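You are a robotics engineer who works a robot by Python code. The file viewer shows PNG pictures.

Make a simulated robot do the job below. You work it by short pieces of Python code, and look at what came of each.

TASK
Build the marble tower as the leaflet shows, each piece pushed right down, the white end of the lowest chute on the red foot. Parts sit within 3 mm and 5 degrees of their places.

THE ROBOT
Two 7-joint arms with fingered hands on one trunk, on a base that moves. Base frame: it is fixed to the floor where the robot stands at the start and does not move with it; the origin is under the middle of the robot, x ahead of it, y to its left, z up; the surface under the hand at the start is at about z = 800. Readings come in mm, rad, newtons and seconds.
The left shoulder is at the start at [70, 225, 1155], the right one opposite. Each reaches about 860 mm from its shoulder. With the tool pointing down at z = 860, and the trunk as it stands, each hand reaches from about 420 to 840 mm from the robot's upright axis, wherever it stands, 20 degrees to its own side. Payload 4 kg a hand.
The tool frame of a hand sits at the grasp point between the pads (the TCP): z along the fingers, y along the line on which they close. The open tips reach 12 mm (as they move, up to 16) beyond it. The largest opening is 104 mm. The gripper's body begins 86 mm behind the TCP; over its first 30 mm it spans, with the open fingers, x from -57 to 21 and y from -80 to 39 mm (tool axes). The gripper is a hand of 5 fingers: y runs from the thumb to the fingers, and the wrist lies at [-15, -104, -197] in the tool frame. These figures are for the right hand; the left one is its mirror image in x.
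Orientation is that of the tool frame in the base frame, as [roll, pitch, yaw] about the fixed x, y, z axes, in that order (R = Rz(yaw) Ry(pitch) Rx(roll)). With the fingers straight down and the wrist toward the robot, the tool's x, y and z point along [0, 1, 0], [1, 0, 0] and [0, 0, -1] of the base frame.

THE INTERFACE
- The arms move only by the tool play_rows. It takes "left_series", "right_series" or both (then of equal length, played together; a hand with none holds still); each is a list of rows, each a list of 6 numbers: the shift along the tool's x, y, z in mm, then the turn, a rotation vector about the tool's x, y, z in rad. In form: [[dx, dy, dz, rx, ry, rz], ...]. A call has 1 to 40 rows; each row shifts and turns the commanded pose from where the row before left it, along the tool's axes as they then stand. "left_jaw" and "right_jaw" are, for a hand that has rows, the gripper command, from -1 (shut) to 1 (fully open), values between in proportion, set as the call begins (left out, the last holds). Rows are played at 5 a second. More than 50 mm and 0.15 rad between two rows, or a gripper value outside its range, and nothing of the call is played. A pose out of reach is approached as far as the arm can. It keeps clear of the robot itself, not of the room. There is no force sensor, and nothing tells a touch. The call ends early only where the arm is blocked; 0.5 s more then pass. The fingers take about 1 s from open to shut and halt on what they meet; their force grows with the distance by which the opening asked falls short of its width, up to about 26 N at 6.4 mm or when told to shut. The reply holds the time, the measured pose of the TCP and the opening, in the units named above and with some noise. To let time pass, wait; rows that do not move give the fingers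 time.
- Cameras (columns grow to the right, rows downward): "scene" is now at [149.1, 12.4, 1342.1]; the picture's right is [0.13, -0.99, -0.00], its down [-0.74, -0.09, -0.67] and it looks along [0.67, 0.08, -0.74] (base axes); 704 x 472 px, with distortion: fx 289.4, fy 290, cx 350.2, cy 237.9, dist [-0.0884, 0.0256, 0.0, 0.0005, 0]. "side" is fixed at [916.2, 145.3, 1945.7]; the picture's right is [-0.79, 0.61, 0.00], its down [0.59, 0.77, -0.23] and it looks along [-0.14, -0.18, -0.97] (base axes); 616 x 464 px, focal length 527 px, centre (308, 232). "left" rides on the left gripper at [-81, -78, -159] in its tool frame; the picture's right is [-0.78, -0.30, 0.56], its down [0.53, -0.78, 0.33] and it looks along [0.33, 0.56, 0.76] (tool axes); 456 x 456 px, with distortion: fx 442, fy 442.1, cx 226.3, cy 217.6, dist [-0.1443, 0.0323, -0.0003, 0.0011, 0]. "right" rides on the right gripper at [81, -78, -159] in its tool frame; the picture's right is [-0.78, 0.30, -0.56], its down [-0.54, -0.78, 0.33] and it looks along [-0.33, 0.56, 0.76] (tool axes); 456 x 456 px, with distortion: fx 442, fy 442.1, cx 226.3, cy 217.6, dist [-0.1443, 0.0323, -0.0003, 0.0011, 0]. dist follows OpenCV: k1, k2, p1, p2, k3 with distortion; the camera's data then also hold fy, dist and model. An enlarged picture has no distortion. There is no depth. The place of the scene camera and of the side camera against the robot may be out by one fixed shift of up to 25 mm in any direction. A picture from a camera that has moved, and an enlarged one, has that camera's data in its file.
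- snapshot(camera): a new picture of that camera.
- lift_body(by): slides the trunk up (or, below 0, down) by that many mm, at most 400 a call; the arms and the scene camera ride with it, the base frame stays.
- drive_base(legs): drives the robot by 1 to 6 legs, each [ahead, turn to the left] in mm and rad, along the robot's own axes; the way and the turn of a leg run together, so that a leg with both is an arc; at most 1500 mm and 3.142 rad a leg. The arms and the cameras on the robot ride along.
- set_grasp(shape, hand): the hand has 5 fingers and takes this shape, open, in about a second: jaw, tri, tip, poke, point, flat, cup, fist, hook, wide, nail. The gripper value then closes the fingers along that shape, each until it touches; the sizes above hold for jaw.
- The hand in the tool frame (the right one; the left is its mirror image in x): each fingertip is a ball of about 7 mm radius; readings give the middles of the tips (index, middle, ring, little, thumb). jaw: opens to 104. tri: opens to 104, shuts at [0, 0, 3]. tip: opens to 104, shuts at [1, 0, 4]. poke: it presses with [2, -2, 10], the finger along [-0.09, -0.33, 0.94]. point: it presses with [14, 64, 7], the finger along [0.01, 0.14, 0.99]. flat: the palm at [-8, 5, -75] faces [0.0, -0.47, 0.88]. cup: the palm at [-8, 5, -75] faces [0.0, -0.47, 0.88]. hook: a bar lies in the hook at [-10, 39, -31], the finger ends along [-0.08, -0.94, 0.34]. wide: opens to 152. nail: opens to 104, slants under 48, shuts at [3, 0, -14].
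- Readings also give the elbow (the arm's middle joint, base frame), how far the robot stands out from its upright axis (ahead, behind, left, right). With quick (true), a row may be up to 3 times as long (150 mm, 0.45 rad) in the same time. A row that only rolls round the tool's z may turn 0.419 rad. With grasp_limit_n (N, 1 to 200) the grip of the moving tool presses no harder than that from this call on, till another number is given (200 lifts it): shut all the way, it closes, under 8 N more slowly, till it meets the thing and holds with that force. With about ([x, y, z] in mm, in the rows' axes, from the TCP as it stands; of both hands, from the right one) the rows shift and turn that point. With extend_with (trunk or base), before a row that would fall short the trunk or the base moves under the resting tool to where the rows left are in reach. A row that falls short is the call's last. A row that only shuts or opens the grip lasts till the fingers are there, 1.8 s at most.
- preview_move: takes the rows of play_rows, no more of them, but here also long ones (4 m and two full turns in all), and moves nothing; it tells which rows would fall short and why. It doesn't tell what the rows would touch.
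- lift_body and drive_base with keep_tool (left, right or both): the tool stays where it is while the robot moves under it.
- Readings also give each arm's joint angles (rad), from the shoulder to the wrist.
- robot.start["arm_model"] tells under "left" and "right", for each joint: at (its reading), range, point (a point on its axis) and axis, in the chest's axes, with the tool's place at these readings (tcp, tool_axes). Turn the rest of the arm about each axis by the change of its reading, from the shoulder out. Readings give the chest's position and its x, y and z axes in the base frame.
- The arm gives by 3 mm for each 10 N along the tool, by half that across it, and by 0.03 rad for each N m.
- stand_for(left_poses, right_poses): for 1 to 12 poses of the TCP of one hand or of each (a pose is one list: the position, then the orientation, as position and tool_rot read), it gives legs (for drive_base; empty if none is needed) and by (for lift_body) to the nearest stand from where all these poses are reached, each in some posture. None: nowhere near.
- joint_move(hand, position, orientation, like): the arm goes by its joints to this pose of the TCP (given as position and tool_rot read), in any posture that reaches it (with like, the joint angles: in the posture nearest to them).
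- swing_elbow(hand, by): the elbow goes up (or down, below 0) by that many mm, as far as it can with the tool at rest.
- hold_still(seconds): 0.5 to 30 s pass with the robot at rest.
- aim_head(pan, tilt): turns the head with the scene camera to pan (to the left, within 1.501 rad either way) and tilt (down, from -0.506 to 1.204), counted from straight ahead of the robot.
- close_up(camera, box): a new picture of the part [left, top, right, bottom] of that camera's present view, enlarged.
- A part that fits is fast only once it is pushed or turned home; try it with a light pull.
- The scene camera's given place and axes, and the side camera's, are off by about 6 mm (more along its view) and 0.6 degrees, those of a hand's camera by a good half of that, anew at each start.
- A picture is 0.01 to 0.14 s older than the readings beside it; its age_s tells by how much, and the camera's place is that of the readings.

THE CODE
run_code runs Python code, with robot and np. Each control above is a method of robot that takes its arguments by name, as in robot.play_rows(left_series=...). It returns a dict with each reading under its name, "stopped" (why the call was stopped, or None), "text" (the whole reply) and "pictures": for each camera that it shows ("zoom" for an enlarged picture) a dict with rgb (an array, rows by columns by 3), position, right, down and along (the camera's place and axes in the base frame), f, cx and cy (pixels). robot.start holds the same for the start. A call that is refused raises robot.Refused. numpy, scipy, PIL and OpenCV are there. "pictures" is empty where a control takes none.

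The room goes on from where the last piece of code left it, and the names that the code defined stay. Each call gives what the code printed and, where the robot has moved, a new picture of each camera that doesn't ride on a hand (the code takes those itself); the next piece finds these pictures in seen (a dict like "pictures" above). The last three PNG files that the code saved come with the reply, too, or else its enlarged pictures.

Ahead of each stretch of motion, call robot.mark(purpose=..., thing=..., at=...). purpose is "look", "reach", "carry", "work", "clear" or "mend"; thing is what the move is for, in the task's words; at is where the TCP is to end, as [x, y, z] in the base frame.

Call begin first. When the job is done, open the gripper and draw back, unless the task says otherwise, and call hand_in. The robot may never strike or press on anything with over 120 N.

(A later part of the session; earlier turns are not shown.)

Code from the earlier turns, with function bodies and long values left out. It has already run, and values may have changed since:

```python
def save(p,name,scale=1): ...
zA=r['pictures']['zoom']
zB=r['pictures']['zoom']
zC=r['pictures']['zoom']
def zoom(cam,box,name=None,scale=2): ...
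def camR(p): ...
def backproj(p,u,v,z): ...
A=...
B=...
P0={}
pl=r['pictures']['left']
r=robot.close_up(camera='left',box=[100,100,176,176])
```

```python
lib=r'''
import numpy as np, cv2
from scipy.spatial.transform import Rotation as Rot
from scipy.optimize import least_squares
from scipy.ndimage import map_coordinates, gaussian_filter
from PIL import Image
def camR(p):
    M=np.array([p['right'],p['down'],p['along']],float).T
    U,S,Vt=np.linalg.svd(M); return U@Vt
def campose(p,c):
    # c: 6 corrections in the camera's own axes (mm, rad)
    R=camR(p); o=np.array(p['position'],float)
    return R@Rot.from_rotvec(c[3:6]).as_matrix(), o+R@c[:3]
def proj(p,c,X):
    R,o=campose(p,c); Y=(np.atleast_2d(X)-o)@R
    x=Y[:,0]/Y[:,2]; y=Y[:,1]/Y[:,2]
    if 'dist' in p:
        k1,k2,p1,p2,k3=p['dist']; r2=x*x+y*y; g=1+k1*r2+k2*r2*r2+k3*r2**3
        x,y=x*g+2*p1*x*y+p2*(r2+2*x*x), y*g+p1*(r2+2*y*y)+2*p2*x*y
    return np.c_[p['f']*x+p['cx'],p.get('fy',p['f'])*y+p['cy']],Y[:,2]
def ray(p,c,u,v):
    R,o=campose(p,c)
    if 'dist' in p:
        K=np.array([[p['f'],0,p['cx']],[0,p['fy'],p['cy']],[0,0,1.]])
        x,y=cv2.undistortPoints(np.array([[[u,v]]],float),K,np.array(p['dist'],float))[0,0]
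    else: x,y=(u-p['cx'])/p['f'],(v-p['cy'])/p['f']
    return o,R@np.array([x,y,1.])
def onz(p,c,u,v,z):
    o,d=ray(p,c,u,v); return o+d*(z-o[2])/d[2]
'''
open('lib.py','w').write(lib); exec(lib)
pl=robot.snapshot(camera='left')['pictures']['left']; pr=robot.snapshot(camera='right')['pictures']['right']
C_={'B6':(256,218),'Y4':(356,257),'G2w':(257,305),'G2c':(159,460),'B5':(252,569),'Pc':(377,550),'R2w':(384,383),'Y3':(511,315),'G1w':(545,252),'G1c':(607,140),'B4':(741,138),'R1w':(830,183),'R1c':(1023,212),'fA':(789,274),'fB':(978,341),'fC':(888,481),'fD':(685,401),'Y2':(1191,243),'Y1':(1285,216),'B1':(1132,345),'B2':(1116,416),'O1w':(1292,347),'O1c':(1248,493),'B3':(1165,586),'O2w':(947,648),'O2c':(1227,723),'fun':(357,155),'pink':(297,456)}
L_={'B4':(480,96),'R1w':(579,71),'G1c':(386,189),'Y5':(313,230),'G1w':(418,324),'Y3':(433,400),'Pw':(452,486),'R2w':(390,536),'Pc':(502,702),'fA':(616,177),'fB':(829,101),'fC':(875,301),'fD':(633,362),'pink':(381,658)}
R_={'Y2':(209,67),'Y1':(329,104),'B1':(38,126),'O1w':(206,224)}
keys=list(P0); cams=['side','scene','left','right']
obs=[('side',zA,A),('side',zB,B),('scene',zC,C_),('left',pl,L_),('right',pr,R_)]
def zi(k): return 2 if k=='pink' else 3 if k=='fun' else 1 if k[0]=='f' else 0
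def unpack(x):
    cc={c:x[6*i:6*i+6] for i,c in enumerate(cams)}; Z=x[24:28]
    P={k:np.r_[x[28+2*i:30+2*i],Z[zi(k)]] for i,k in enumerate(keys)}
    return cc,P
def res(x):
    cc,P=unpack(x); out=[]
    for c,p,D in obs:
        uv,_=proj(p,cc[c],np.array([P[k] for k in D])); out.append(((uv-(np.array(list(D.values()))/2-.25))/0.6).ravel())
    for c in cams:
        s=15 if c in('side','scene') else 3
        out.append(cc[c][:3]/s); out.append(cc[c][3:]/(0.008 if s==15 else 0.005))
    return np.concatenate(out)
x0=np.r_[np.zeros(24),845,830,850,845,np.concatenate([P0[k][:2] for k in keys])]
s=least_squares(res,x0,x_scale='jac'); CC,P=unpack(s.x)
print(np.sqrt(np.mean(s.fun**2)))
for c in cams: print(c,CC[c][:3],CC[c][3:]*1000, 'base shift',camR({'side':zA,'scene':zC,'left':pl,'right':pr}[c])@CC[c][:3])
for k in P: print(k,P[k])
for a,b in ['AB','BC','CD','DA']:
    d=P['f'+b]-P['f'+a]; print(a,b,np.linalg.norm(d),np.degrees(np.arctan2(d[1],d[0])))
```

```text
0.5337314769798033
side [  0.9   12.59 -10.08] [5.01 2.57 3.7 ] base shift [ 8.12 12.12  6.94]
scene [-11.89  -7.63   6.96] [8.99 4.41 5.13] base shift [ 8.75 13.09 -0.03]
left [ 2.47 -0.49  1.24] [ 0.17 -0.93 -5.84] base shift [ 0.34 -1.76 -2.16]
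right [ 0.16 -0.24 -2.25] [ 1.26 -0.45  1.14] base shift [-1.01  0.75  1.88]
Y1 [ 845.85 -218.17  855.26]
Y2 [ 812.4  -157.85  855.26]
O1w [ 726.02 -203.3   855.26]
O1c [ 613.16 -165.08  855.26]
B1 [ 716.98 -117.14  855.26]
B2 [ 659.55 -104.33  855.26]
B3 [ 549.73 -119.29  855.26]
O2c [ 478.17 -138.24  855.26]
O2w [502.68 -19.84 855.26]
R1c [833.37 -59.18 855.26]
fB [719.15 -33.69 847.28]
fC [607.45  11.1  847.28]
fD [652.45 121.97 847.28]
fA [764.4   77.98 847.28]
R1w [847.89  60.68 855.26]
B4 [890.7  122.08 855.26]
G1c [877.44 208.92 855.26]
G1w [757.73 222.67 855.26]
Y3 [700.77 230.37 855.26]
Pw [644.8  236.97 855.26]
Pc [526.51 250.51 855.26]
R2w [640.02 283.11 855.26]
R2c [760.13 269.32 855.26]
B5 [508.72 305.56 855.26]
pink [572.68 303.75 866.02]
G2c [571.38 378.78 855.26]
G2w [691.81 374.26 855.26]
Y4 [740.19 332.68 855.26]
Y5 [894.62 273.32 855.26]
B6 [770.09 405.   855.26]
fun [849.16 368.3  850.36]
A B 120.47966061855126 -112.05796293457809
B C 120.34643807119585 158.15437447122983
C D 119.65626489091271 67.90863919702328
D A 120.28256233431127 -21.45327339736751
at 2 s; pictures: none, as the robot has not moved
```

```python
lib2=r'''
SIZE={'scene':(704,472),'side':(616,464),'left':(456,456),'right':(456,456)}
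def lab(p):
    if 'lab' not in p:
        L=cv2.cvtColor(p['rgb'].astype(np.float32)/255,cv2.COLOR_RGB2Lab)
        p['lab']=cv2.GaussianBlur(L,(0,0),1.0)
    return p['lab']
def zoom_at(robot,cam,full,c,X,rad):
    uv,d=proj(full,c,X); u,v=uv[0]; W,H=SIZE[cam]
    if d[0]<20: return None
    h=max(rad*full['f']/d[0]*1.1,H/12+1); w=h*W/H
    w=min(w,W/2);h=min(h,H/2)
    if not(0<u<W and 0<v<H): return None
    u=np.clip(u,w,W-w); v=np.clip(v,h,H-h)
    return robot.close_up(camera=cam,box=[int(u-w),int(v-h),int(u+w),int(v+h)])['pictures']['zoom']
# contour samples of a sleeve: (kind, angle, t); kind 0 outer wall (t 0 top .. 1 bottom), 1 inner lip
def pts3(S,top,Rm,sh):
    # sh: R, r, H, rho
    R,r,H,rho=sh[:4]; kind,a,t=S[:,0],S[:,1],S[:,2]
    rr=np.where(kind==0,R-rho,r+rho); z=np.where(kind==0,-rho-t*(H-2*rho),-rho)
    return top+np.c_[rr*np.cos(a),rr*np.sin(a),z]@Rm.T
def contour(p,c,top,Rm,sh,bottom=True,inner=True,n=48):
    Rc,o=campose(p,c); q=Rm.T@(o-top); a0=np.arctan2(q[1],q[0]); dd=np.hypot(q[0],q[1])
    da=np.arccos(min(1,sh[0]/dd)) if dd>sh[0] else 0.0
    S=[]
    for a in np.arange(n)*2*np.pi/n:
        rel=abs((a-a0+np.pi)%(2*np.pi)-np.pi)
        if rel>da+0.05: S.append((0,a,0))
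        elif rel<da-0.05 and bottom: S.append((0,a,1))
        if inner and rel<np.pi/2: S.append((1,a,0))
    ns=len(S)
    slant=dd/np.linalg.norm(q)
    if slant>0.3:
        for s in(-1,1):
            for t in np.linspace(.08,.92 if bottom else .6,9): S.append((0,a0+s*da,t))
    S=np.array(S,float); X=pts3(S,top,Rm,sh); uv,d=proj(p,c,X)
    S2=S.copy(); S2[:ns,1]+=1e-3; S2[ns:,2]+=1e-3
    T=proj(p,c,pts3(S2,top,Rm,sh))[0]-uv; T/=np.linalg.norm(T,axis=1)[:,None]+1e-12
    N=np.c_[T[:,1],-T[:,0]]
    ax=top+np.outer(np.where(S[:,0]==0,-S[:,2]*sh[2],0),Rm[:,2]); cu=proj(p,c,ax)[0]
    sg=np.sign(((uv-cu)*N).sum(1))*np.where(S[:,0]==0,1,-1); N*=sg[:,None]
    return S,uv+N*(sh[3]*p['f']/d)[:,None],N,p['f']/d
def edges(p,uv,N,rng,thr=1.2):
    L=lab(p); Hh,Ww=L.shape[:2]; s=np.arange(-np.ceil(rng)-1,np.ceil(rng)+1.01,0.5)
    T=np.c_[-N[:,1],N[:,0]]; V=0
    for w in(-1.5,0,1.5):
        Q=uv[:,None,:]+N[:,None,:]*s[None,:,None]+w*T[:,None,:]
        V=V+np.stack([map_coordinates(L[...,k],[Q[...,1],Q[...,0]],order=1,mode='nearest') for k in range(3)],-1)/3
    G=np.linalg.norm(V[:,2:]-V[:,:-2],axis=2); ss=s[1:-1]
    W=G*np.exp(-0.5*(ss/(rng*0.9))**2)[None]; i=np.argmax(W,1); i=np.clip(i,1,len(ss)-2); ar=np.arange(len(i))
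    for _ in range(2):
        i=np.clip(i+(G[ar,i+1]>G[ar,i])*1-(G[ar,i-1]>G[ar,i])*1,1,len(ss)-2)
    a,b,cc=G[ar,i-1],G[ar,i],G[ar,i+1]; den=a-2*b+cc
    off=ss[i]+0.5*np.where(den<-1e-6,0.5*(a-cc)/np.minimum(den,-1e-6),0)
    ok=(b>thr)&(b>=a)&(b>=cc)&(uv[:,0]>3)&(uv[:,0]<Ww-4)&(uv[:,1]>3)&(uv[:,1]<Hh-4)
    return uv+N*off[:,None],ok
def measure(p,c,top,Rm,sh,rng_mm,bottom=True,inner=True,thr=1.2):
    S,uv,N,sc=contour(p,c,top,Rm,sh,bottom,inner)
    m,ok=edges(p,uv,N,max(2,rng_mm*sc.mean()),thr)
    return dict(S=S[ok],m=m[ok],N=N[ok],sc=sc.mean(),n=len(ok))
def resid(p,c,top,Rm,sh,M):
    if len(M['S'])==0: return np.zeros(0)
    uv,d=proj(p,c,pts3(M['S'],top,Rm,sh))
    return (((uv-M['m'])*M['N']).sum(1)+sh[3]*p['f']/d)/M['sc']   # mm
def draw(p,c,items,scale=1):
    im=cv2.resize(p['rgb'],None,fx=scale,fy=scale,interpolation=cv2.INTER_CUBIC).copy()
    for top,Rm,sh in items:
        S,uv,N,sc=contour(p,c,top,Rm,sh)
        for u,v in uv:
            if abs(u)<5000 and abs(v)<5000: cv2.circle(im,(int(round((u+.5)*scale-.5)),int(round((v+.5)*scale-.5))),1,(0,255,255),-1)
    return im
def sheet(ims,name,cols=4,h=300):
    t=[cv2.resize(i,(int(i.shape[1]*h/i.shape[0]),h),interpolation=cv2.INTER_AREA) for i in ims]
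    w=max(i.shape[1] for i in t); rows=(len(t)+cols-1)//cols; out=np.zeros((rows*h,cols*w,3),np.uint8)
    for k,i in enumerate(t): out[k//cols*h:(k//cols+1)*h,k%cols*w:k%cols*w+i.shape[1]]=i
    Image.fromarray(out).save(name)
I3=np.eye(3)
'''
open('lib2.py','w').write(lib2); exec(lib2)
full={'side':seen['side'] if 'side' in seen else robot.snapshot(camera='side')['pictures']['side'],'scene':robot.snapshot(camera='scene')['pictures']['scene'],'left':pl,'right':pr}
sl=[k for k in P if k not in('pink','fun')]
vis={'side':sl,'scene':['Y1','Y2','O1w','O1c','B1','B2','B3','O2c','O2w','R1c','R1w','B4','fA','fB','fC','fD','G1w','G1c','Y3','Pw'],'left':[k for k in L_ if k!='pink'],'right':list(R_)}
OB=[]
for c in cams:
    for k in vis[c]:
        z=zoom_at(robot,c,full[c],CC[c],P[k]-[0,0,15],32)
        if z is not None: OB.append(dict(cam=c,k=k,p=z))
for k in C_:
    if k in sl: OB.append(dict(cam='scene',k=k,p=zC))
print(len(OB))
sh=np.array([17,13.5,36,0.8]); shf=np.array([18,14,25,0.8])
ims=[draw(o['p'],CC[o['cam']],[(P[o['k']],I3,shf if o['k'][0]=='f' else sh)]) for o in OB if o['k'] in('Y2','fA','B4','fC') and o['p'] is not zC]
sheet(ims,'a.png',cols=4,h=350)
```

```text
92
at 2 s; pictures: none, as the robot has not moved
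```

View /workdir/runs/start0/a.png

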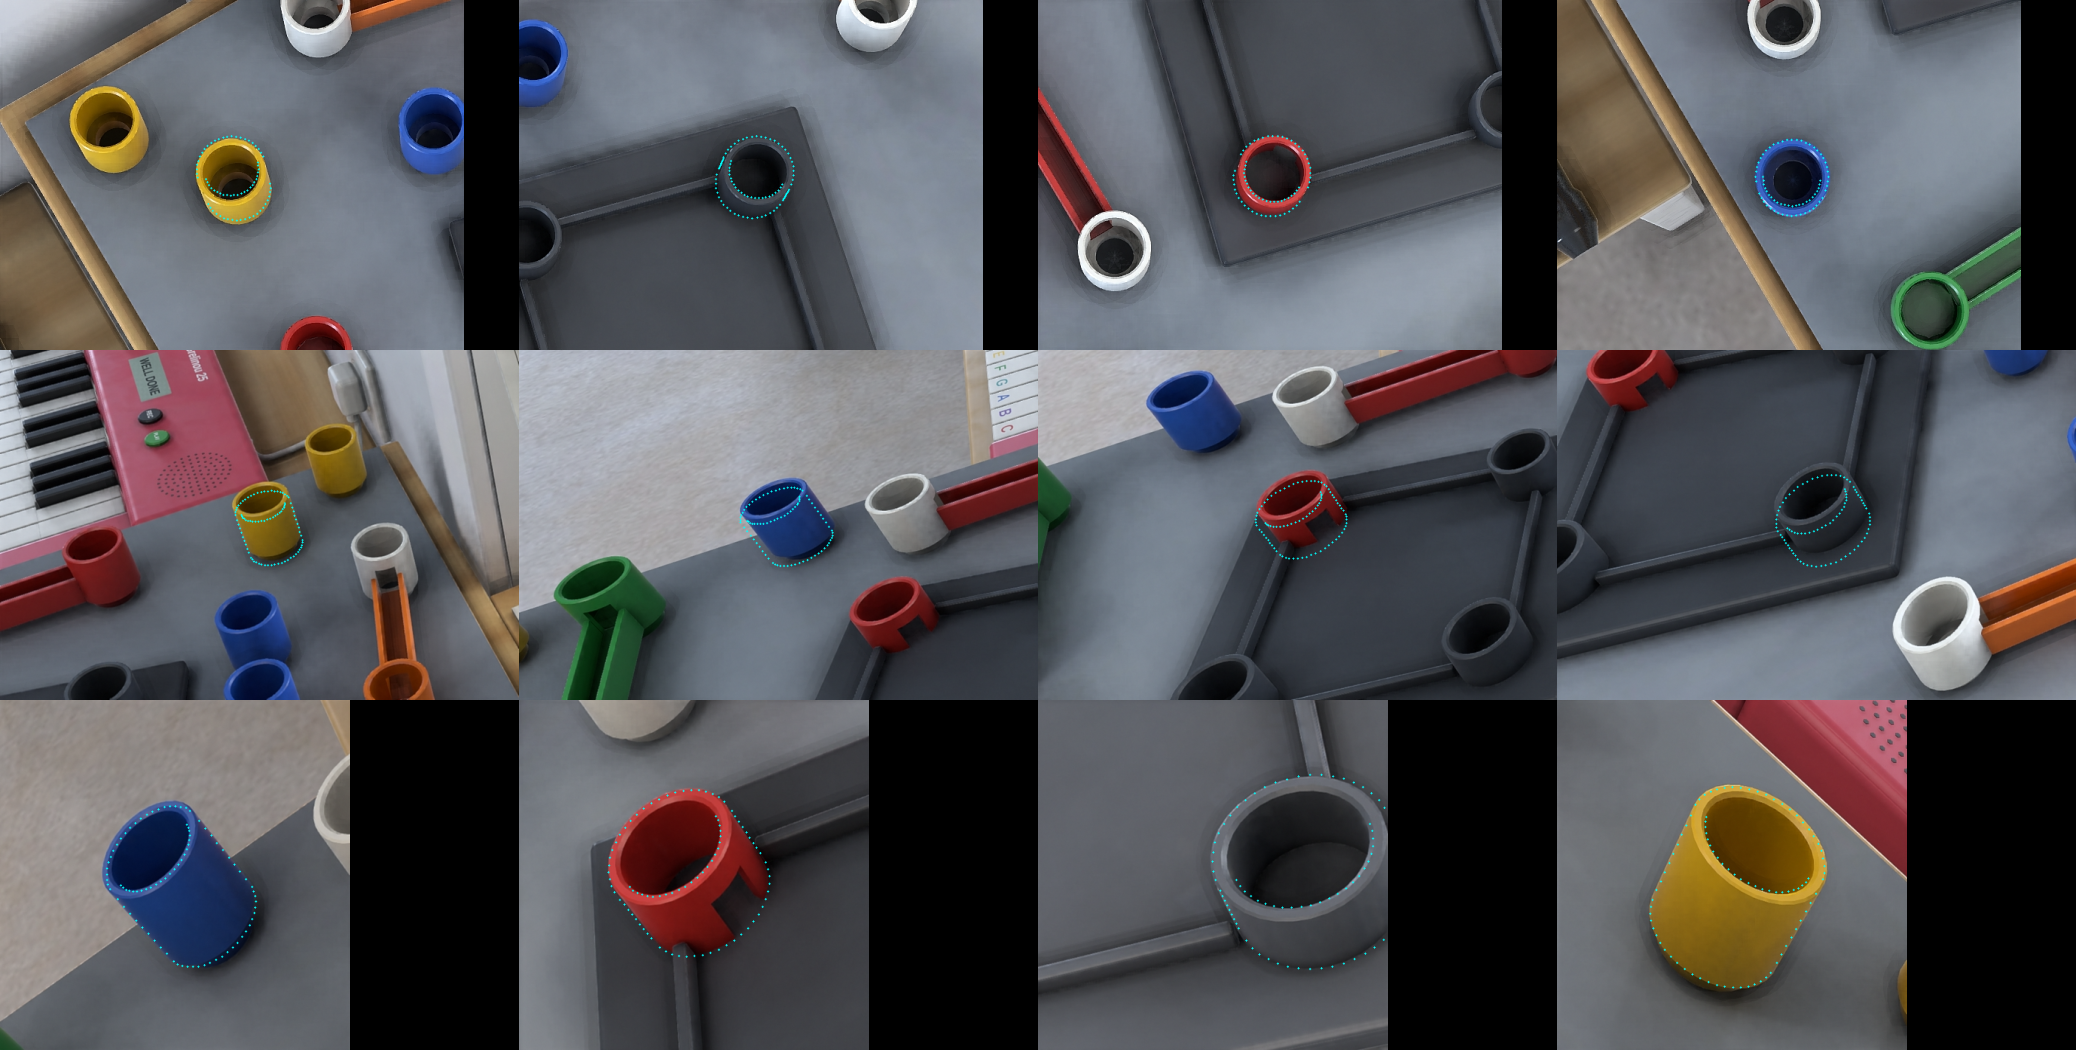

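```python
for o in OB:
    if o['cam']=='scene' and o['p'] is not zC: o['cam']='scene2'
cams=['side','scene','scene2','left','right']
CC['scene2']=np.r_[camR(full['scene']).T@camR(zC)@CC['scene'][:3],CC['scene'][3:]]
shf=np.array([17,13.5,23,0.8])
def fit1(p,c,top,Rm,sh,rngs=(5,3,1.5,.8),free='xy',bottom=True,inner=True):
    top=top.copy()
    for g in rngs:
        M=measure(p,c,top,Rm,sh,g,bottom,inner)
        if len(M['S'])<10: break
        n=len(free); f=lambda x: resid(p,c,top+np.r_[x,np.zeros(3-n)],Rm,sh,M)
        s=least_squares(f,np.zeros(n),loss='cauchy',f_scale=g/4); top=top+np.r_[s.x,np.zeros(3-n)]
    M=measure(p,c,top,Rm,sh,rngs[-1],bottom,inner); r=resid(p,c,top,Rm,sh,M)
    return top,M,np.sum(abs(r)<0.3)/M['n']
for o in OB:
    s_=shf if o['k'][0]=='f' else sh
    t,M,q=fit1(o['p'],CC[o['cam']],P[o['k']],I3,s_,rngs=(5,3,2,1.2) if o['cam']=='scene2' else (2.5,1.5,1.2),inner=False if o['cam']=='scene2' else True)
    o['M']=M;o['q']=q
from scipy.sparse import lil_matrix
def bundle(OB,P,CC,sh,shf,fs=0.2):
    ks=sorted({o['k'] for o in OB}); nc=len(cams)*6
    def un(x):
        cc={c:x[6*i:6*i+6]*[1,1,1,1e-3,1e-3,1e-3] for i,c in enumerate(cams)}; g=x[nc:nc+7]
        s1=np.r_[g[2],g[3],g[4],g[6]]; s2=np.r_[g[2],g[3],g[5],g[6]]
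        PP={k:np.r_[x[nc+7+2*i:nc+9+2*i],g[1] if k[0]=='f' else g[0]] for i,k in enumerate(ks)}
        return cc,PP,s1,s2
    def f(x):
        cc,PP,s1,s2=un(x); out=[]
        for o in OB:
            r=resid(o['p'],cc[o['cam']],PP[o['k']],I3,s2 if o['k'][0]=='f' else s1,o['M'])/fs
            out.append(np.sign(r)*np.sqrt(np.log1p(r*r))*0.5)
        for c in cams:
            st=c in('left','right'); out.append(cc[c][:3]/(2.5 if st else 15)); out.append(cc[c][3:]/(0.004 if st else 0.008))
        for a,b in ['AB','BC','CD','DA']: out.append([(np.linalg.norm(PP['f'+a]-PP['f'+b])-120)/1.0])
        return np.concatenate(out)
    x0=np.r_[np.concatenate([CC[c]*[1,1,1,1e3,1e3,1e3] for c in cams]),P['Y1'][2],P['fA'][2],sh[0],sh[1],sh[2],shf[2],sh[3],np.concatenate([P[k][:2] for k in ks])]
    J=lil_matrix((len(f(x0)),len(x0))); i=0
    for o in OB:
        n=len(o['M']['S']); ci=cams.index(o['cam'])*6; ki=nc+7+2*ks.index(o['k'])
        J[i:i+n,ci:ci+6]=1;J[i:i+n,nc:nc+7]=1;J[i:i+n,ki:ki+2]=1;i+=n
    for j in range(nc): J[i+j,j]=1
    for k in 'ABCD':
        ki=nc+7+2*ks.index('f'+k); J[-4:,ki:ki+2]=1
    from scipy.optimize._numdiff import approx_derivative,group_columns
    J=J.tocsr(); gr=group_columns(J)
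    s=least_squares(f,x0,jac=lambda x:approx_derivative(f,x,method='2-point',abs_step=1e-4,sparsity=(J,gr)).toarray(),x_scale='jac',max_nfev=25)
    cc,PP,s1,s2=un(s.x); P=dict(P);P.update(PP)
    return P,cc,s1,s2
import time;t0=time.time()
for g in(1.2,0.8,0.6):
    P,CC,sh,shf=bundle(OB,P,CC,sh,shf,fs=g/4)
    for o in OB:
        s_=shf if o['k'][0]=='f' else sh
        o['M']=measure(o['p'],CC[o['cam']],P[o['k']],I3,s_,g); r=resid(o['p'],CC[o['cam']],P[o['k']],I3,s_,o['M']); o['q']=np.sum(abs(r)<.3)/o['M']['n']
    print(sh,shf,P['Y1'],P['fA'],time.time()-t0)
for c in cams: print(c,CC[c][:3],CC[c][3:]*1000,np.array([o['q'] for o in OB if o['cam']==c]))
for a,b in ['AB','BC','CD','DA']:
    d=P['f'+b]-P['f'+a]; print(a,b,np.linalg.norm(d),np.degrees(np.arctan2(d[1],d[0])))
for c in ['O1','O2','R1','R2','G1','G2','P']:
    d=P[c+'c']-P[c+'w']; print(c,np.linalg.norm(d),np.degrees(np.arctan2(d[1],d[0])))
ims=[draw(o['p'],CC[o['cam']],[(P[o['k']],I3,shf if o['k'][0]=='f' else sh)]) for o in OB if o['k'] in('Y2','fA','B4','fC') and o['p'] is not zC]
sheet(ims,'s1.png',cols=4,h=350)
```

```text
[17.47 14.12 36.09  0.49] [17.47 14.12 25.94  0.49] [ 846.84 -219.36  852.25] [763.42  77.1  845.09] 15.439614057540894
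[17.49 14.2  35.65  0.14] [17.49 14.2  25.65  0.14] [ 847.11 -219.22  851.58] [763.61  77.31 844.58] 25.115357160568237
[17.5  14.2  35.61  0.13] [17.5  14.2  25.61  0.13] [ 847.4  -218.82  851.23] [763.82  77.85 844.24] 34.00686287879944
side [  9.2   14.89 -11.47] [ 6.75 -5.11  5.58] [1.   1.   0.94 0.83 1.   1.   0.99 0.83 0.99 0.87 0.76 0.79 0.54 1.   0.99 0.94 0.99 0.89 1.   1.   0.91 0.89 0.97 1.   0.87 1.   1.   0.99 1.  ]
scene [-11.51  -6.86  10.56] [5.93 4.53 3.94] [0.28 0.71 0.61 0.65 0.78 0.8  0.71 0.49 0.68 0.28 0.26 0.53 0.25 0.54 0.28 0.55 0.43 0.57 0.54 0.6  0.69 0.72 0.62 0.82 0.8  0.81]
scene2 [-7.67 -1.38  4.2 ] [7.77 3.62 3.71] [0.97 0.98 0.88 0.94 0.85 0.95 0.94 0.9  0.91 0.69 0.89 0.98 0.87 0.77 0.9  0.79 0.93 0.84 0.93 0.85]
left [ 1.17 -1.37  2.41] [-5.67  5.83 -5.7 ] [1.   0.89 0.84 1.   0.99 0.88 0.85 0.99 1.   0.91 0.91 0.76 0.91]
right [-1.35  0.58 -2.89] [-0.7   2.19 -1.27] [1.   1.   0.83 0.86]
A B 120.27357461870643 -111.97015818749648
B C 120.2572460724292 158.00742263227653
C D 120.26711306377243 67.98176681990067
D A 120.15633156620213 -21.98949485761701
O1 120.3062563016836 161.28535161408237
O2 120.29652019334209 -101.6039636180432
R1 120.19485690008106 -96.5199561716435
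R2 120.21390834262198 -6.318826720450342
G1 120.2560487065891 -6.477246571333835
G2 120.26143247100472 177.32089976905132
P 120.22361738362656 173.45319203405336
at 2 s; pictures: none, as the robot has not moved
```

```python
def tri(*views):
    A_=np.zeros((3,3));b=np.zeros(3)
    for p,c,u,v in views:
        o,d=ray(p,c,u,v); d/=np.linalg.norm(d); M=np.eye(3)-np.outer(d,d); A_+=M;b+=M@o
    X=np.linalg.solve(A_,b); return X,[np.round(proj(p,c,X)[0][0]-[u,v],1) for p,c,u,v in views]
h=lambda u,v:(u/2-.25,v/2-.25)
print('mat corner near right',tri((zA,CC['side'],*h(903,2)),(zC,CC['scene'],*h(1382,918))))
print('mat corner far right',tri((zA,CC['side'],*h(117,456)),(zC,CC['scene'],*h(1321,250))))
print('plate C',tri((zA,CC['side'],*h(941,454)),(zC,CC['scene'],*h(917,587))))
print('plate D',tri((zA,CC['side'],*h(1061,825)),(zC,CC['scene'],*h(601,455))))
print('mat near left',onz(zB,CC['side'],*h(1208,423),806))
for k in P: print(k,P[k])
zoom('side',[180,0,400,166],'a.png'); zS=robot.close_up(camera='side',box=[180,0,400,166])['pictures']['zoom']
zW=zoom('scene',[180,150,400,298],'b.png')
```

```text
mat corner near right (array([ 420.19, -207.45,  806.85]), [array([0.1, 0.1]), array([0.2, 0. ])])
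mat corner far right (array([ 879.16, -258.26,  802.84]), [array([-0.6, -1.1]), array([-1. ,  0.1])])
plate C (array([562.61,  -7.72, 816.46]), [array([0.1, 0.1]), array([ 0.1, -0. ])])
plate D (array([633.66, 166.32, 814.45]), [array([0.2, 0.2]), array([ 0.2, -0. ])])
mat near left [496.03 468.48 806.  ]
Y1 [ 847.4  -218.82  851.23]
Y2 [ 813.58 -158.07  851.23]
O1w [ 726.63 -204.18  851.23]
O1c [ 612.69 -165.58  851.23]
B1 [ 717.42 -117.39  851.23]
B2 [ 659.43 -104.55  851.23]
B3 [ 548.73 -119.16  851.23]
O2c [ 477.41 -137.97  851.23]
O2w [501.6  -20.13 851.23]
R1c [834.4  -59.45 851.23]
fB [718.82 -33.69 844.24]
fC [607.31  11.35 844.24]
fD [652.4  122.84 844.24]
fA [763.82  77.85 844.24]
R1w [848.05  59.97 851.23]
B4 [891.05 122.36 851.23]
G1c [877.29 209.91 851.23]
G1w [757.8  223.47 851.23]
Y3 [700.16 231.63 851.23]
Pw [645.11 237.18 851.23]
Pc [525.67 250.89 851.23]
R2w [640.29 283.55 851.23]
R2c [759.77 270.31 851.23]
B5 [507.98 306.2  851.23]
pink [572.68 303.75 866.02]
G2c [571.47 380.03 851.23]
G2w [691.6  374.41 851.23]
Y4 [740.34 333.73 851.23]
Y5 [895.27 274.3  851.23]
B6 [770.03 405.83 851.23]
fun [849.16 368.3  850.36]
at 2 s; pictures: a.png, b.png
```

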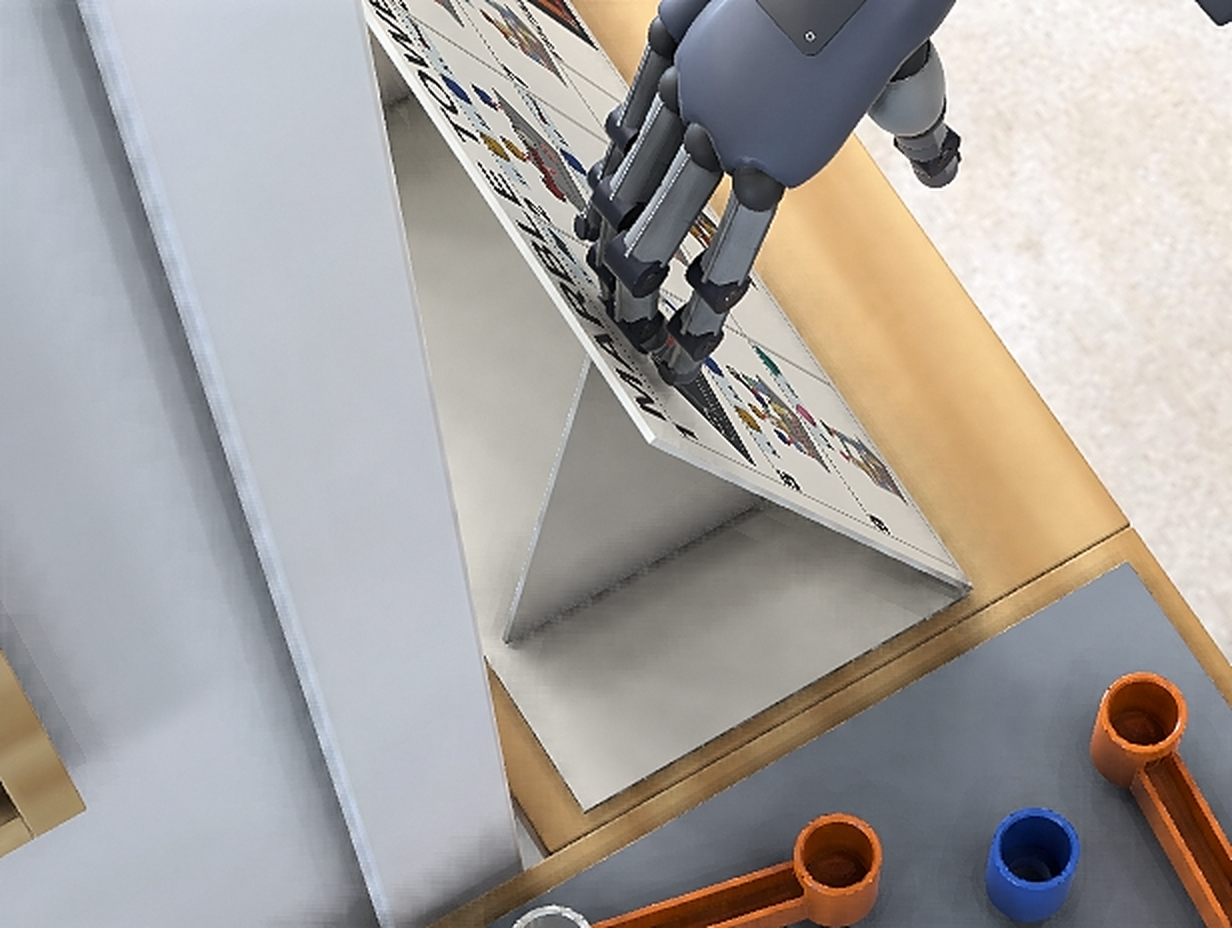

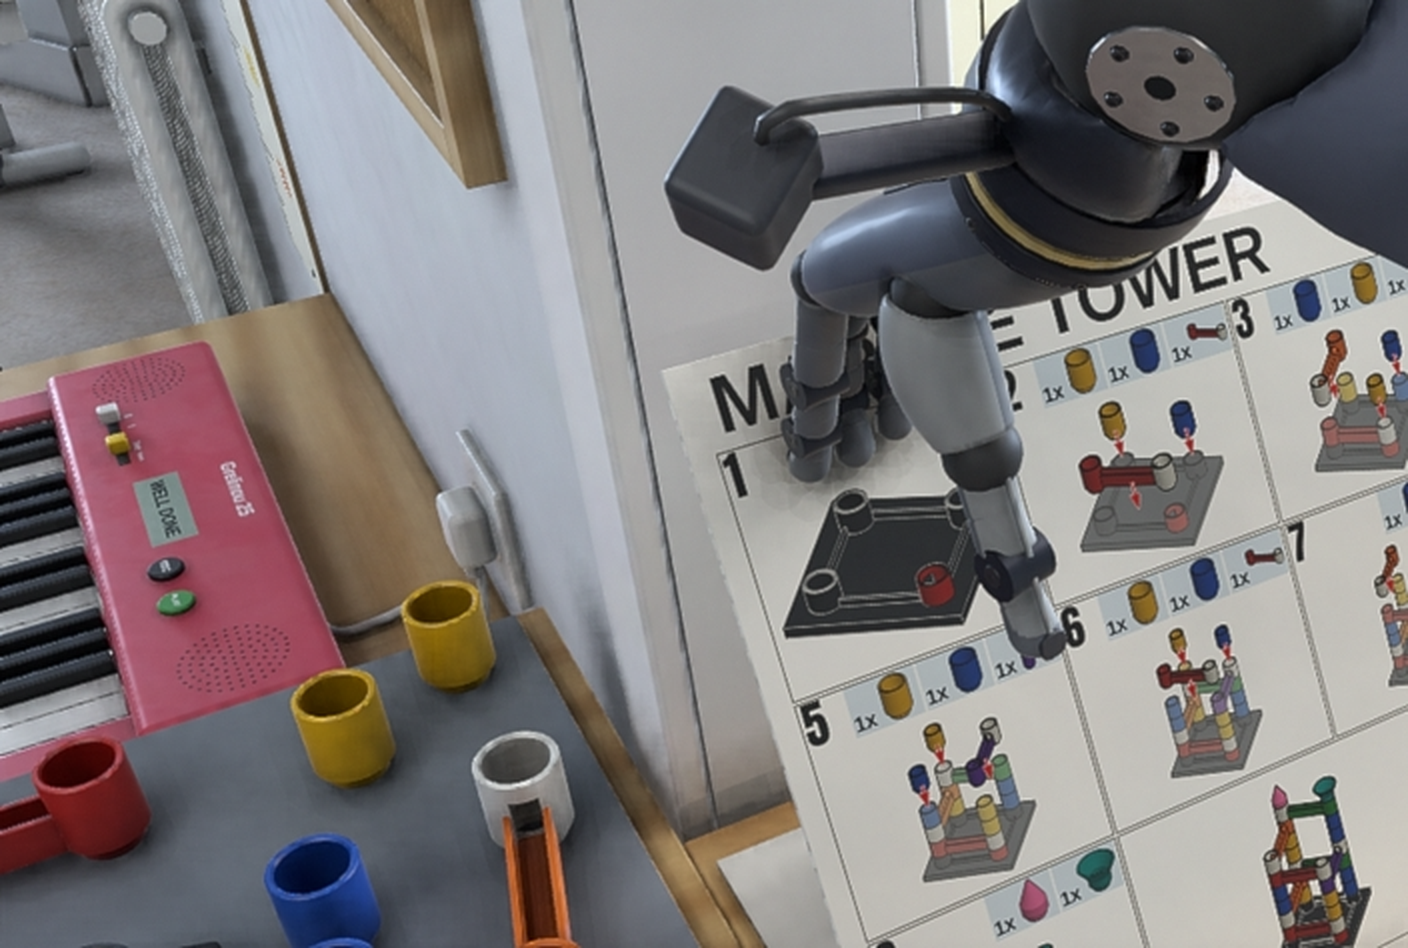

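```python
print('leaflet top-left',tri((zS,CC['side'],*h(655,442)),(zW,CC['scene2'],*h(663,371))))
print('leaflet bottom-left',onz(zS,CC['side'],*h(970,588),806))
# vertical edges of door frame: intersect rays of two pixels at several heights
for (a,b) in [((362,0),(522,868)),((80,0),(378,925))]:
    o,d1=ray(zS,CC['side'],*h(*a)); o,d2=ray(zS,CC['side'],*h(*b)); n1=np.cross(d1,d2)
    print('edge plane',n1/np.linalg.norm(n1), [onz(zS,CC['side'],*h(*b),z) for z in(806,700)])
for uv in [(683,840),(560,120),(650,760),(500,0),(712,835)]:
    o,d=ray(zW,CC['scene2'],*h(*uv)); print(uv,[ (o+d*(x-o[0])/d[0]) for x in(690,720,760)])
print('cork corner',tri((zS,CC['side'],*h(86,811)),(zW,CC['scene2'],*h(470,187))))
lib3=r'''
def toolR(psi,pitch=0,roll=0):
    # psi: heading of tool y (deg); pitch: fingers swing toward +y_tool (deg); roll: about tool y
    c,s=np.cos(np.radians(psi)),np.sin(np.radians(psi))
    R=np.array([[-s,c,0],[c,s,0],[0,0,-1.]]).T
    return R@Rot.from_rotvec([-np.radians(pitch),0,0]).as_matrix()@Rot.from_rotvec([0,np.radians(roll),0]).as_matrix()
def rv(v):
    t=np.linalg.norm(v)
    if t<1e-12: return np.eye(3)
    k=v/t; K=np.array([[0,-k[2],k[1]],[k[2],0,-k[0]],[-k[1],k[0],0]]); return np.eye(3)+np.sin(t)*K+(1-np.cos(t))*K@K
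class Arm:
    def __init__(s,m):
        s.at=np.array(m['at']);s.rng=np.array(m['range']);s.pt=np.array(m['point']);s.ax=np.array(m['axis']);s.ax/=np.linalg.norm(s.ax,axis=1)[:,None]
        s.tcp=np.array(m['tcp']);s.R=np.array(m['tool_axes']).T
    def fk(s,q):
        R=np.eye(3);t=np.zeros(3);pts=[];axs=[]
        for i in range(7):
            pts.append(R@s.pt[i]+t);axs.append(R@s.ax[i])
            Ri=rv(s.ax[i]*(q[i]-s.at[i])); t=t+R@(s.pt[i]-Ri@s.pt[i]); R=R@Ri
        return R@s.tcp+t,R@s.R,np.array(pts),np.array(axs)
    def ik(s,p,R,q0,it=60,marg=0.05):
        q=np.array(q0,float);mid=s.rng.mean(1);half=(s.rng[:,1]-s.rng[:,0])/2
        for k in range(it):
            pp,RR,pts,axs=s.fk(q); e=np.r_[(p-pp)/300,Rot.from_matrix(R@RR.T).as_rotvec()]
            J=np.r_[np.cross(axs,pp-pts).T/300,axs.T]
            u=(q-mid)/half; w=1/(1+ (np.abs(u)>0.97)*5)
            Jw=J*w; Ji=(Jw.T@np.linalg.inv(Jw@Jw.T+1e-3*np.eye(6)))*w[:,None]
            g=-0.25*u**5 if k<it-8 else 0*u
            dq=Ji@e+(np.eye(7)-Ji@J)@g; n=np.abs(dq).max()
            if n>.3: dq*=.3/n
            q=np.clip(q+dq,s.rng[:,0]+marg,s.rng[:,1]-marg)
        pp,RR,pts,axs=s.fk(q); e=np.linalg.norm(p-pp)+300*np.linalg.norm(Rot.from_matrix(R@RR.T).as_rotvec())
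        return q,e,pts
'''
open('lib3.py','w').write(lib3); exec(lib3)
ARM={h_:Arm(robot.start['arm_model'][h_]) for h_ in('left','right')}
for h_ in ARM:
    a=ARM[h_]; p,R,pts,axs=a.fk(a.at); print(p,R,toolR(0)); print(np.linalg.norm(pts[3]-pts[1]),np.linalg.norm(pts[5]-pts[3]))
```

```text
leaflet top-left (array([ 629.05, -255.83, 1063.83]), [array([-0.6, -1.1]), array([-0.9,  0.8])])
leaflet bottom-left [ 481.05 -239.83  806.  ]
edge plane [ 0.89 -0.45  0.  ] [array([ 707.53, -254.77,  806.  ]), array([ 687.97, -293.5 ,  700.  ])]
edge plane [ 0.94 -0.33  0.  ] [array([ 769.64, -271.1 ,  806.  ]), array([ 755.82, -311.34,  700.  ])]
(683, 840) [array([ 690.  , -254.61,  802.37]), array([ 720.  , -265.15,  771.55]), array([ 760.  , -279.22,  730.46])]
(560, 120) [array([ 690.  , -260.48, 1128.07]), array([ 720.  , -271.35, 1115.24]), array([ 760.  , -285.85, 1098.14])]
(650, 760) [array([ 690. , -247.4,  853.4]), array([ 720.  , -257.55,  825.4 ]), array([ 760.  , -271.08,  788.07])]
(500, 0) [array([ 690.  , -248.88, 1169.85]), array([ 720.  , -259.11, 1159.34]), array([ 760.  , -272.75, 1145.31])]
(712, 835) [array([ 690.  , -267.8 ,  797.27]), array([ 720.  , -279.08,  766.17]), array([ 760.  , -294.11,  724.7 ])]
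cork corner (array([ 853.17, -275.45, 1039.72]), [array([-0.7, -1.2]), array([-0.9,  0.7])])
[479.4 145.2 -86.4] [[-0.  1.  0.]
 [ 1.  0.  0.]
 [ 0.  0. -1.]] [[ 0.  1.  0.]
 [ 1.  0.  0.]
 [ 0.  0. -1.]]
330.5673153837203 310.60503859403184
[ 534.7 -293.8 -116.2] [[-0.  1.  0.]
 [ 1.  0. -0.]
 [-0.  0. -1.]] [[ 0.  1.  0.]
 [ 1.  0.  0.]
 [ 0.  0. -1.]]
330.64114988912075 310.6097873538437
at 2 s; pictures: none, as the robot has not moved
```

```python
print('base edge',[onz(full['side'],CC['side'],u,v,z)[:2].round() for u,v in[(416,150),(440,100),(480,85)] for z in(150,300)])
mid=lambda c:np.r_[(P[c+'w'][:2]+P[c+'c'][:2])/2,828]
fm=lambda a,b,l:np.r_[(P['f'+a][:2]+P['f'+b][:2])/2,844+36*l-23]
spots={'R1':mid('R1'),'O1':mid('O1'),'O2':mid('O2'),'G1':mid('G1'),'G2':mid('G2'),'R2':mid('R2'),'P':mid('P'),'AB1':fm('A','B',1),'BC2':fm('B','C',2),'CD3':fm('C','D',3),'DA4':fm('D','A',4),'AB5':fm('A','B',5),'BC6':fm('B','C',6),'CD7':fm('C','D',7)}
def sweep(h_,p,chest,q0):
    a=ARM[h_]; q00,e,_=a.ik(p-chest,toolR(0),q0,it=80)
    out=[]
    for sg in(-1,1):
        q=q00;last=None
        for psi in range(0,200,8):
            q,e,pts=a.ik(p-chest,toolR(sg*psi),q,it=22)
            if e>2: break
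            last=sg*psi
        out.append(last)
    return out
def flip(q):
    q=np.array(q);q[4]-=np.pi*np.sign(q[4]);q[5]*=-1;q[6]-=np.pi*np.sign(q[6]);return q
for dx,dz in[(120,0),(120,120)]:
    chest=np.array([1.3+dx,0,1154.7+dz]); print(dx,dz)
    for k,p in spots.items():
        print('  ',k,[ (h_,sweep(h_,p,chest,ARM[h_].at),sweep(h_,p,chest,flip(ARM[h_].at))) for h_ in ARM])
```

```text
base edge [array([ 162., -191.]), array([ 225., -161.]), array([ -39., -288.]), array([  41., -251.]), array([-198., -243.]), array([-105., -209.])]
120 0
   R1 [('left', [-56, 40], [-32, 40]), ('right', [-40, 32], [-40, 56])]
   O1 [('left', [-112, 16], [-56, 8]), ('right', [-192, 40], [-120, 192])]
   O2 [('left', [-192, 56], [-112, 192]), ('right', [-192, 80], [-56, 192])]
   G1 [('left', [-72, 88], [-24, 88]), ('right', [None, None], [None, None])]
   G2 [('left', [-184, 136], [-16, 192]), ('right', [None, None], [None, None])]
   R2 [('left', [-184, 144], [-24, 192]), ('right', [None, None], [None, None])]
   P [('left', [-192, 96], [-40, 192]), ('right', [None, None], [None, None])]
   AB1 [('left', [-120, 96], [-48, 96]), ('right', [-72, 48], [-80, 112])]
   BC2 [('left', [-192, 112], [-56, 136]), ('right', [-192, 56], [-120, 192])]
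   CD3 [('left', [-192, 112], [-56, 192]), ('right', [-96, 64], [-96, 192])]
   DA4 [('left', [-168, 136], [-40, 136]), ('right', [-48, 56], [-56, 120])]
   AB5 [('left', [-128, 96], [-40, 96]), ('right', [-80, 48], [-80, 120])]
   BC6 [('left', [-168, 104], [-56, 104]), ('right', [-120, 56], [-120, 168])]
   CD7 [('left', [-192, 128], [-56, 192]), ('right', [-80, 64], [-80, 168])]
120 120
   R1 [('left', [-32, 8], [-16, 8]), ('right', [-8, 16], [-8, 32])]
   O1 [('left', [-88, 0], [-56, 0]), ('right', [-192, 48], [-112, 184])]
   O2 [('left', [-192, 40], [-96, 192]), ('right', [-192, 0], [-80, 192])]
   G1 [('left', [-56, 72], [-16, 72]), ('right', [None, None], [None, None])]
   G2 [('left', [-168, 192], [-24, 192]), ('right', [None, None], [None, None])]
   R2 [('left', [-120, 144], [-32, 144]), ('right', [None, None], [None, None])]
   P [('left', [-192, 120], [None, None]), ('right', [None, None], [None, None])]
   AB1 [('left', [-104, 72], [-48, 72]), ('right', [-56, 48], [-56, 96])]
   BC2 [('left', [-160, 112], [-56, 112]), ('right', [-128, 56], [-120, 168])]
   CD3 [('left', [-192, 96], [-56, 192]), ('right', [-88, 64], [-96, 176])]
   DA4 [('left', [-160, 136], [-48, 152]), ('right', [-48, 56], [-48, 120])]
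   AB5 [('left', [-120, 96], [-48, 96]), ('right', [-80, 48], [-80, 120])]
   BC6 [('left', [-192, 112], [-56, 128]), ('right', [-192, 56], [-120, 192])]
   CD7 [('left', [-192, 120], [-56, 192]), ('right', [-96, 64], [-96, 184])]
at 2 s; pictures: none, as the robot has not moved
```

```python
lib4=r'''
CMD={}; LAST={}
def pose_of(r,h): return np.array(r[h+'_position'],float),Rot.from_euler('xyz',r[h+'_tool_rot']).as_matrix()
def sync(r,hs=('left','right')):
    LAST['r']=r
    for h in hs: CMD[h]=pose_of(r,h)
def dense(start,wps,blend=40):
    # polyline with rounded corners; returns positions and the fractional waypoint index
    Ps=[np.array(start[0],float)]+[np.array(w[0],float) for w in wps]; out=[];idx=[]
    L=[np.linalg.norm(Ps[i+1]-Ps[i]) for i in range(len(Ps)-1)]
    cut=[0]*len(Ps)
    for i in range(1,len(Ps)-1):
        b=wps[i-1][2] if len(wps[i-1])>2 else blend
        cut[i]=min(b,L[i-1]*(.95 if i==1 else .5),L[i]*(.95 if i==len(Ps)-2 else .5))
    for i in range(len(L)):
        a=cut[i]/L[i] if L[i]>1e-6 else 0; b=cut[i+1]/L[i] if L[i]>1e-6 else 0
        for t in np.linspace(a,1-b,60): out.append(Ps[i]+t*(Ps[i+1]-Ps[i])); idx.append(i+t)
        if i<len(L)-1 and cut[i+1]>0:
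            a2=cut[i+1]/L[i+1]; p0=out[-1];p1=Ps[i+1];p2=Ps[i+1]+a2*(Ps[i+2]-Ps[i+1]); i0,i1,i2=i+1-b,i+1,i+1+a2
            for t in np.linspace(0,1,30)[1:-1]:
                w=((1-t)**2,2*t*(1-t),t*t); out.append(w[0]*p0+w[1]*p1+w[2]*p2); idx.append(w[0]*i0+w[1]*i1+w[2]*i2)
    return np.array(out),np.array(idx)
def plan(start,wps,v=42,w=0.13,v0=12,v1=8,acc=11,blend=40):
    from scipy.spatial.transform import Slerp
    X,idx=dense(start,wps,blend); sl=Slerp(np.arange(len(wps)+1),Rot.from_matrix([start[1]]+[q[1] for q in wps]))
    Rs=sl(np.clip(idx,0,len(wps)))
    ds=np.maximum(np.linalg.norm(np.diff(X,axis=0),axis=1),(Rs[:-1].inv()*Rs[1:]).magnitude()*v/w)+1e-9
    s=np.r_[0,np.cumsum(ds)]; sm=(s[1:]+s[:-1])/2
    vel=np.minimum(v,np.minimum(np.sqrt(v0**2+2*acc*sm),np.sqrt(v1**2+2*acc*0.7*(s[-1]-sm))))
    t=np.r_[0,np.cumsum(ds/vel)]; n=max(1,int(np.ceil(t[-1]-1e-6))); tt=np.linspace(0,t[-1],n+1)[1:]
    Xo=np.c_[[np.interp(tt,t,X[:,k]) for k in range(3)]].T; Ro=sl(np.clip(np.interp(tt,t,idx),0,len(wps))).as_matrix()
    return list(zip(Xo,Ro))
def rows_of(start,poses):
    p,R=start; rows=[]
    for p2,R2 in poses:
        rows.append([float(x) for x in np.r_[R.T@(p2-p),Rot.from_matrix(R.T@R2).as_rotvec()]]); p,R=p2,R2
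    return rows
def brief(r,h):
    p,R=pose_of(r,h); e=Rot.from_matrix(R@CMD[h][1].T).as_rotvec()*1000
    print('t',r['time_s'],h,p,'off',p-CMD[h][0],'mrad',e.round(1),'w',r[h+'_width'],'q',np.array(r[h+'_joint angles']),'elb',np.round(r[h+'_elbow']),'STOPPED: %s'%r['stopped'] if r['stopped'] else '')
def play(h,poses,jaw=None,quiet=False,**kw):
    rows=rows_of(CMD[h],poses)
    for i in range(0,len(rows),40):
        a={h+'_series':rows[i:i+40]}
        if jaw is not None and i==0: a[h+'_jaw']=float(jaw)
        r=robot.play_rows(**a,**kw); LAST['r']=r; CMD[h]=poses[min(i+40,len(rows))-1]
        if r['stopped']: 
            brief(r,h); print(r['text']); raise RuntimeError('stopped')
    if not quiet: brief(r,h)
    return r
def go(h,wps,jaw=None,quiet=False,limit=None,**k):
    return play(h,plan(CMD[h],wps,**k),jaw,quiet,**({'grasp_limit_n':limit} if limit else {}))
def preview(h,wps,**k):
    rows=rows_of(CMD[h],plan(CMD[h],wps,**k)); r=robot.preview_move(**{h+'_series':rows[:40]}); print(len(rows),'rows:',r['text']); return r
'''
open('lib4.py','w').write(lib4); exec(lib4)
sync(robot.start)
tz=lambda k:np.r_[P[k][:2],840]
ft=lambda a,l:np.r_[P['f'+a][:2],844+36*l-11]
jobs=[('R1',spots['R1'],-6.5),('AB1',spots['AB1'],-22),('B4',tz('B4'),-10),('D1',ft('D',1),-20),('Y1',tz('Y1'),-50),('C1',ft('C',1),-40),('O1',spots['O1'],-108.7),('BC2',spots['BC2'],-112),('Y2',tz('Y2'),-40),('A2',ft('A',2),-30),('B1',tz('B1'),-50),('G1',spots['G1'],-96.5),('CD3',spots['CD3'],-22),('Y5',tz('Y5'),-20),('B2',tz('B2'),-60),('P',spots['P'],-96.5),('DA4',spots['DA4'],68),('P',spots['P'],83.5),('DA4',spots['DA4'],-112),('B3',tz('B3'),-40),('R2',spots['R2'],83.7),('AB5',spots['AB5'],-22),('C5',ft('C',5),-30),('O2',spots['O2'],-11.6),('BC6',spots['BC6'],-112),('B5',tz('B5'),-40),('D6',ft('D',6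),-30),('G2',spots['G2'],87.3),('CD7',spots['CD7'],-22),('fun',tz('fun'),-20),('D8',ft('D',8),-30),('C8',ft('C',8),-30)]
def Rz(a): return rv(np.array([0,0,a]))
a=ARM['left']
for hd,dz in[(-.35,0),(-.35,70),(-.45,70),(-.35,200)]:
    cp=np.array([122,125*hd/2,1154.7+dz]); Rc=Rz(hd); print('---',hd,dz); s=''
    for k,p,psi in jobs:
        q,e,pts=a.ik(Rc.T@(p-cp),toolR(0),a.at,it=50)
        for ps in np.linspace(np.degrees(hd),psi,8)[1:]: q,e,pts=a.ik(Rc.T@(p-cp),Rc.T@toolR(ps),q,it=20)
        s+='%s@%d:%s(el%.1f j6 %.1f) '%(k,psi,'ok' if e<2 else 'NO%d'%e,q[3],q[5])
    print(s)
preview('right',[((440,-280,1038),toolR(0)),((400,-270,950),toolR(0))])
```

```text
--- -0.35 0
R1@-6:ok(el1.4 j6 -1.2) AB1@-22:ok(el1.9 j6 -1.2) B4@-10:ok(el1.3 j6 -1.1) D1@-20:ok(el2.3 j6 -1.1) Y1@-50:ok(el0.7 j6 -0.9) C1@-40:ok(el2.3 j6 -1.1) O1@-108:ok(el1.3 j6 -1.2) BC2@-112:ok(el1.6 j6 -1.3) Y2@-40:ok(el1.2 j6 -1.0) A2@-30:ok(el1.8 j6 -1.1) B1@-50:ok(el1.7 j6 -1.0) G1@-96:ok(el0.7 j6 -1.6) CD3@-22:ok(el2.4 j6 -1.3) Y5@-20:ok(el1.1 j6 -1.0) B2@-60:ok(el1.9 j6 -1.0) P@-96:ok(el1.9 j6 0.7) DA4@68:ok(el1.8 j6 -1.9) P@83:ok(el2.2 j6 -1.9) DA4@-112:ok(el1.5 j6 -1.6) B3@-40:ok(el2.2 j6 -1.4) R2@83:ok(el1.8 j6 -1.9) AB5@-22:ok(el1.9 j6 -1.3) C5@-30:ok(el2.4 j6 -1.4) O2@-11:ok(el2.4 j6 -1.8) BC6@-112:ok(el1.6 j6 -1.5) B5@-40:ok(el2.3 j6 0.1) D6@-30:ok(el2.2 j6 -1.3) G2@87:ok(el2.0 j6 -1.7) CD7@-22:ok(el2.3 j6 -1.5) fun@-20:ok(el1.1 j6 -1.0) D8@-30:ok(el2.1 j6 -1.5) C8@-30:ok(el2.2 j6 -1.5) 
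--- -0.35 70
R1@-6:ok(el1.3 j6 -1.1) AB1@-22:ok(el1.8 j6 -1.1) B4@-10:ok(el1.2 j6 -0.9) D1@-20:ok(el2.2 j6 -1.0) Y1@-50:ok(el0.5 j6 -0.8) C1@-40:ok(el2.2 j6 -1.0) O1@-108:ok(el1.2 j6 -1.1) BC2@-112:ok(el1.6 j6 -1.2) Y2@-40:ok(el1.1 j6 -0.9) A2@-30:ok(el1.8 j6 -1.0) B1@-50:ok(el1.6 j6 -0.9) G1@-96:ok(el0.5 j6 -1.5) CD3@-22:ok(el2.3 j6 -1.2) Y5@-20:ok(el0.9 j6 -0.9) B2@-60:ok(el1.8 j6 -0.9) P@-96:ok(el1.8 j6 0.7) DA4@68:ok(el1.8 j6 -1.8) P@83:ok(el2.1 j6 -1.9) DA4@-112:ok(el1.5 j6 -1.5) B3@-40:ok(el2.1 j6 -1.3) R2@83:ok(el1.7 j6 -1.9) AB5@-22:ok(el1.9 j6 -1.2) C5@-30:ok(el2.4 j6 -1.3) O2@-11:ok(el2.2 j6 -1.7) BC6@-112:ok(el1.7 j6 -1.4) B5@-40:ok(el2.2 j6 -0.0) D6@-30:ok(el2.3 j6 -1.2) G2@87:ok(el1.9 j6 -1.6) CD7@-22:ok(el2.4 j6 -1.4) fun@-20:ok(el1.0 j6 -1.0) D8@-30:ok(el2.2 j6 -1.3) C8@-30:ok(el2.3 j6 -1.4) 
--- -0.45 70
R1@-6:ok(el1.4 j6 -1.1) AB1@-22:ok(el1.9 j6 -1.1) B4@-10:ok(el1.3 j6 -0.9) D1@-20:ok(el2.2 j6 -0.8) Y1@-50:ok(el0.8 j6 -0.8) C1@-40:ok(el2.3 j6 -1.0) O1@-108:ok(el1.3 j6 -1.1) BC2@-112:ok(el1.7 j6 -1.2) Y2@-40:ok(el1.2 j6 -0.9) A2@-30:ok(el1.9 j6 -0.9) B1@-50:ok(el1.7 j6 -0.9) G1@-96:ok(el0.6 j6 -1.5) CD3@-22:ok(el2.4 j6 -1.1) Y5@-20:ok(el1.0 j6 -0.9) B2@-60:ok(el1.9 j6 -0.9) P@-96:ok(el1.8 j6 0.7) DA4@68:ok(el1.9 j6 -1.8) P@83:ok(el2.1 j6 -1.8) DA4@-112:ok(el1.6 j6 -1.5) B3@-40:ok(el2.2 j6 -1.3) R2@83:ok(el1.8 j6 -1.7) AB5@-22:ok(el2.0 j6 -1.3) C5@-30:ok(el2.5 j6 -1.3) O2@-11:ok(el2.3 j6 -1.7) BC6@-112:ok(el1.8 j6 -1.4) B5@-40:ok(el2.1 j6 0.1) D6@-30:ok(el2.3 j6 -0.9) G2@87:ok(el1.9 j6 -1.6) CD7@-22:ok(el2.4 j6 -1.4) fun@-20:ok(el1.0 j6 -1.0) D8@-30:ok(el2.3 j6 -1.1) C8@-30:ok(el2.4 j6 -1.5) 
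--- -0.35 200
R1@-6:ok(el0.9 j6 -0.8) AB1@-22:ok(el1.5 j6 -0.9) B4@-10:ok(el0.7 j6 -0.6) D1@-20:ok(el1.9 j6 -0.8) Y1@-50:NO89(el0.3 j6 -0.4) C1@-40:ok(el1.9 j6 -0.8) O1@-108:ok(el0.7 j6 -1.0) BC2@-112:ok(el1.3 j6 -1.1) Y2@-40:ok(el0.6 j6 -0.6) A2@-30:ok(el1.5 j6 -0.8) B1@-50:ok(el1.2 j6 -0.7) G1@-96:NO54(el0.4 j6 -1.4) CD3@-22:ok(el2.1 j6 -1.0) Y5@-20:NO3(el0.1 j6 -0.6) B2@-60:ok(el1.4 j6 -0.7) P@-96:ok(el1.4 j6 0.7) DA4@68:ok(el1.7 j6 -1.8) P@83:ok(el1.7 j6 -1.7) DA4@-112:ok(el1.3 j6 -1.4) B3@-40:ok(el1.8 j6 -1.0) R2@83:ok(el1.3 j6 -1.6) AB5@-22:ok(el1.8 j6 -1.1) C5@-30:ok(el2.3 j6 -1.2) O2@-11:ok(el1.9 j6 -1.3) BC6@-112:ok(el1.6 j6 -1.2) B5@-40:ok(el1.8 j6 -0.3) D6@-30:ok(el2.2 j6 -0.9) G2@87:ok(el1.5 j6 -1.4) CD7@-22:ok(el2.3 j6 -1.2) fun@-20:ok(el0.3 j6 -0.8) D8@-30:ok(el2.3 j6 -1.0) C8@-30:ok(el2.4 j6 -1.3) 
8 rows: right hand would fall short: row 8 (row 8: joint 4 at its end (1 is at the shoulder); short by 6.0 mm and 0.0 rad; the last pose is in reach with the trunk moved by -50.0 mm; with extend_with the robot looks for a place from which the rows are in reach)
right fingertips at the last pose, as now bent (base frame): [[458.0, -264.0, 947.0], [459.0, -281.0, 946.0], [459.0, -298.0, 950.0], [457.0, -313.0, 969.0], [341.0, -270.0, 948.0]]
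at 2 s; pictures: scene, side
```

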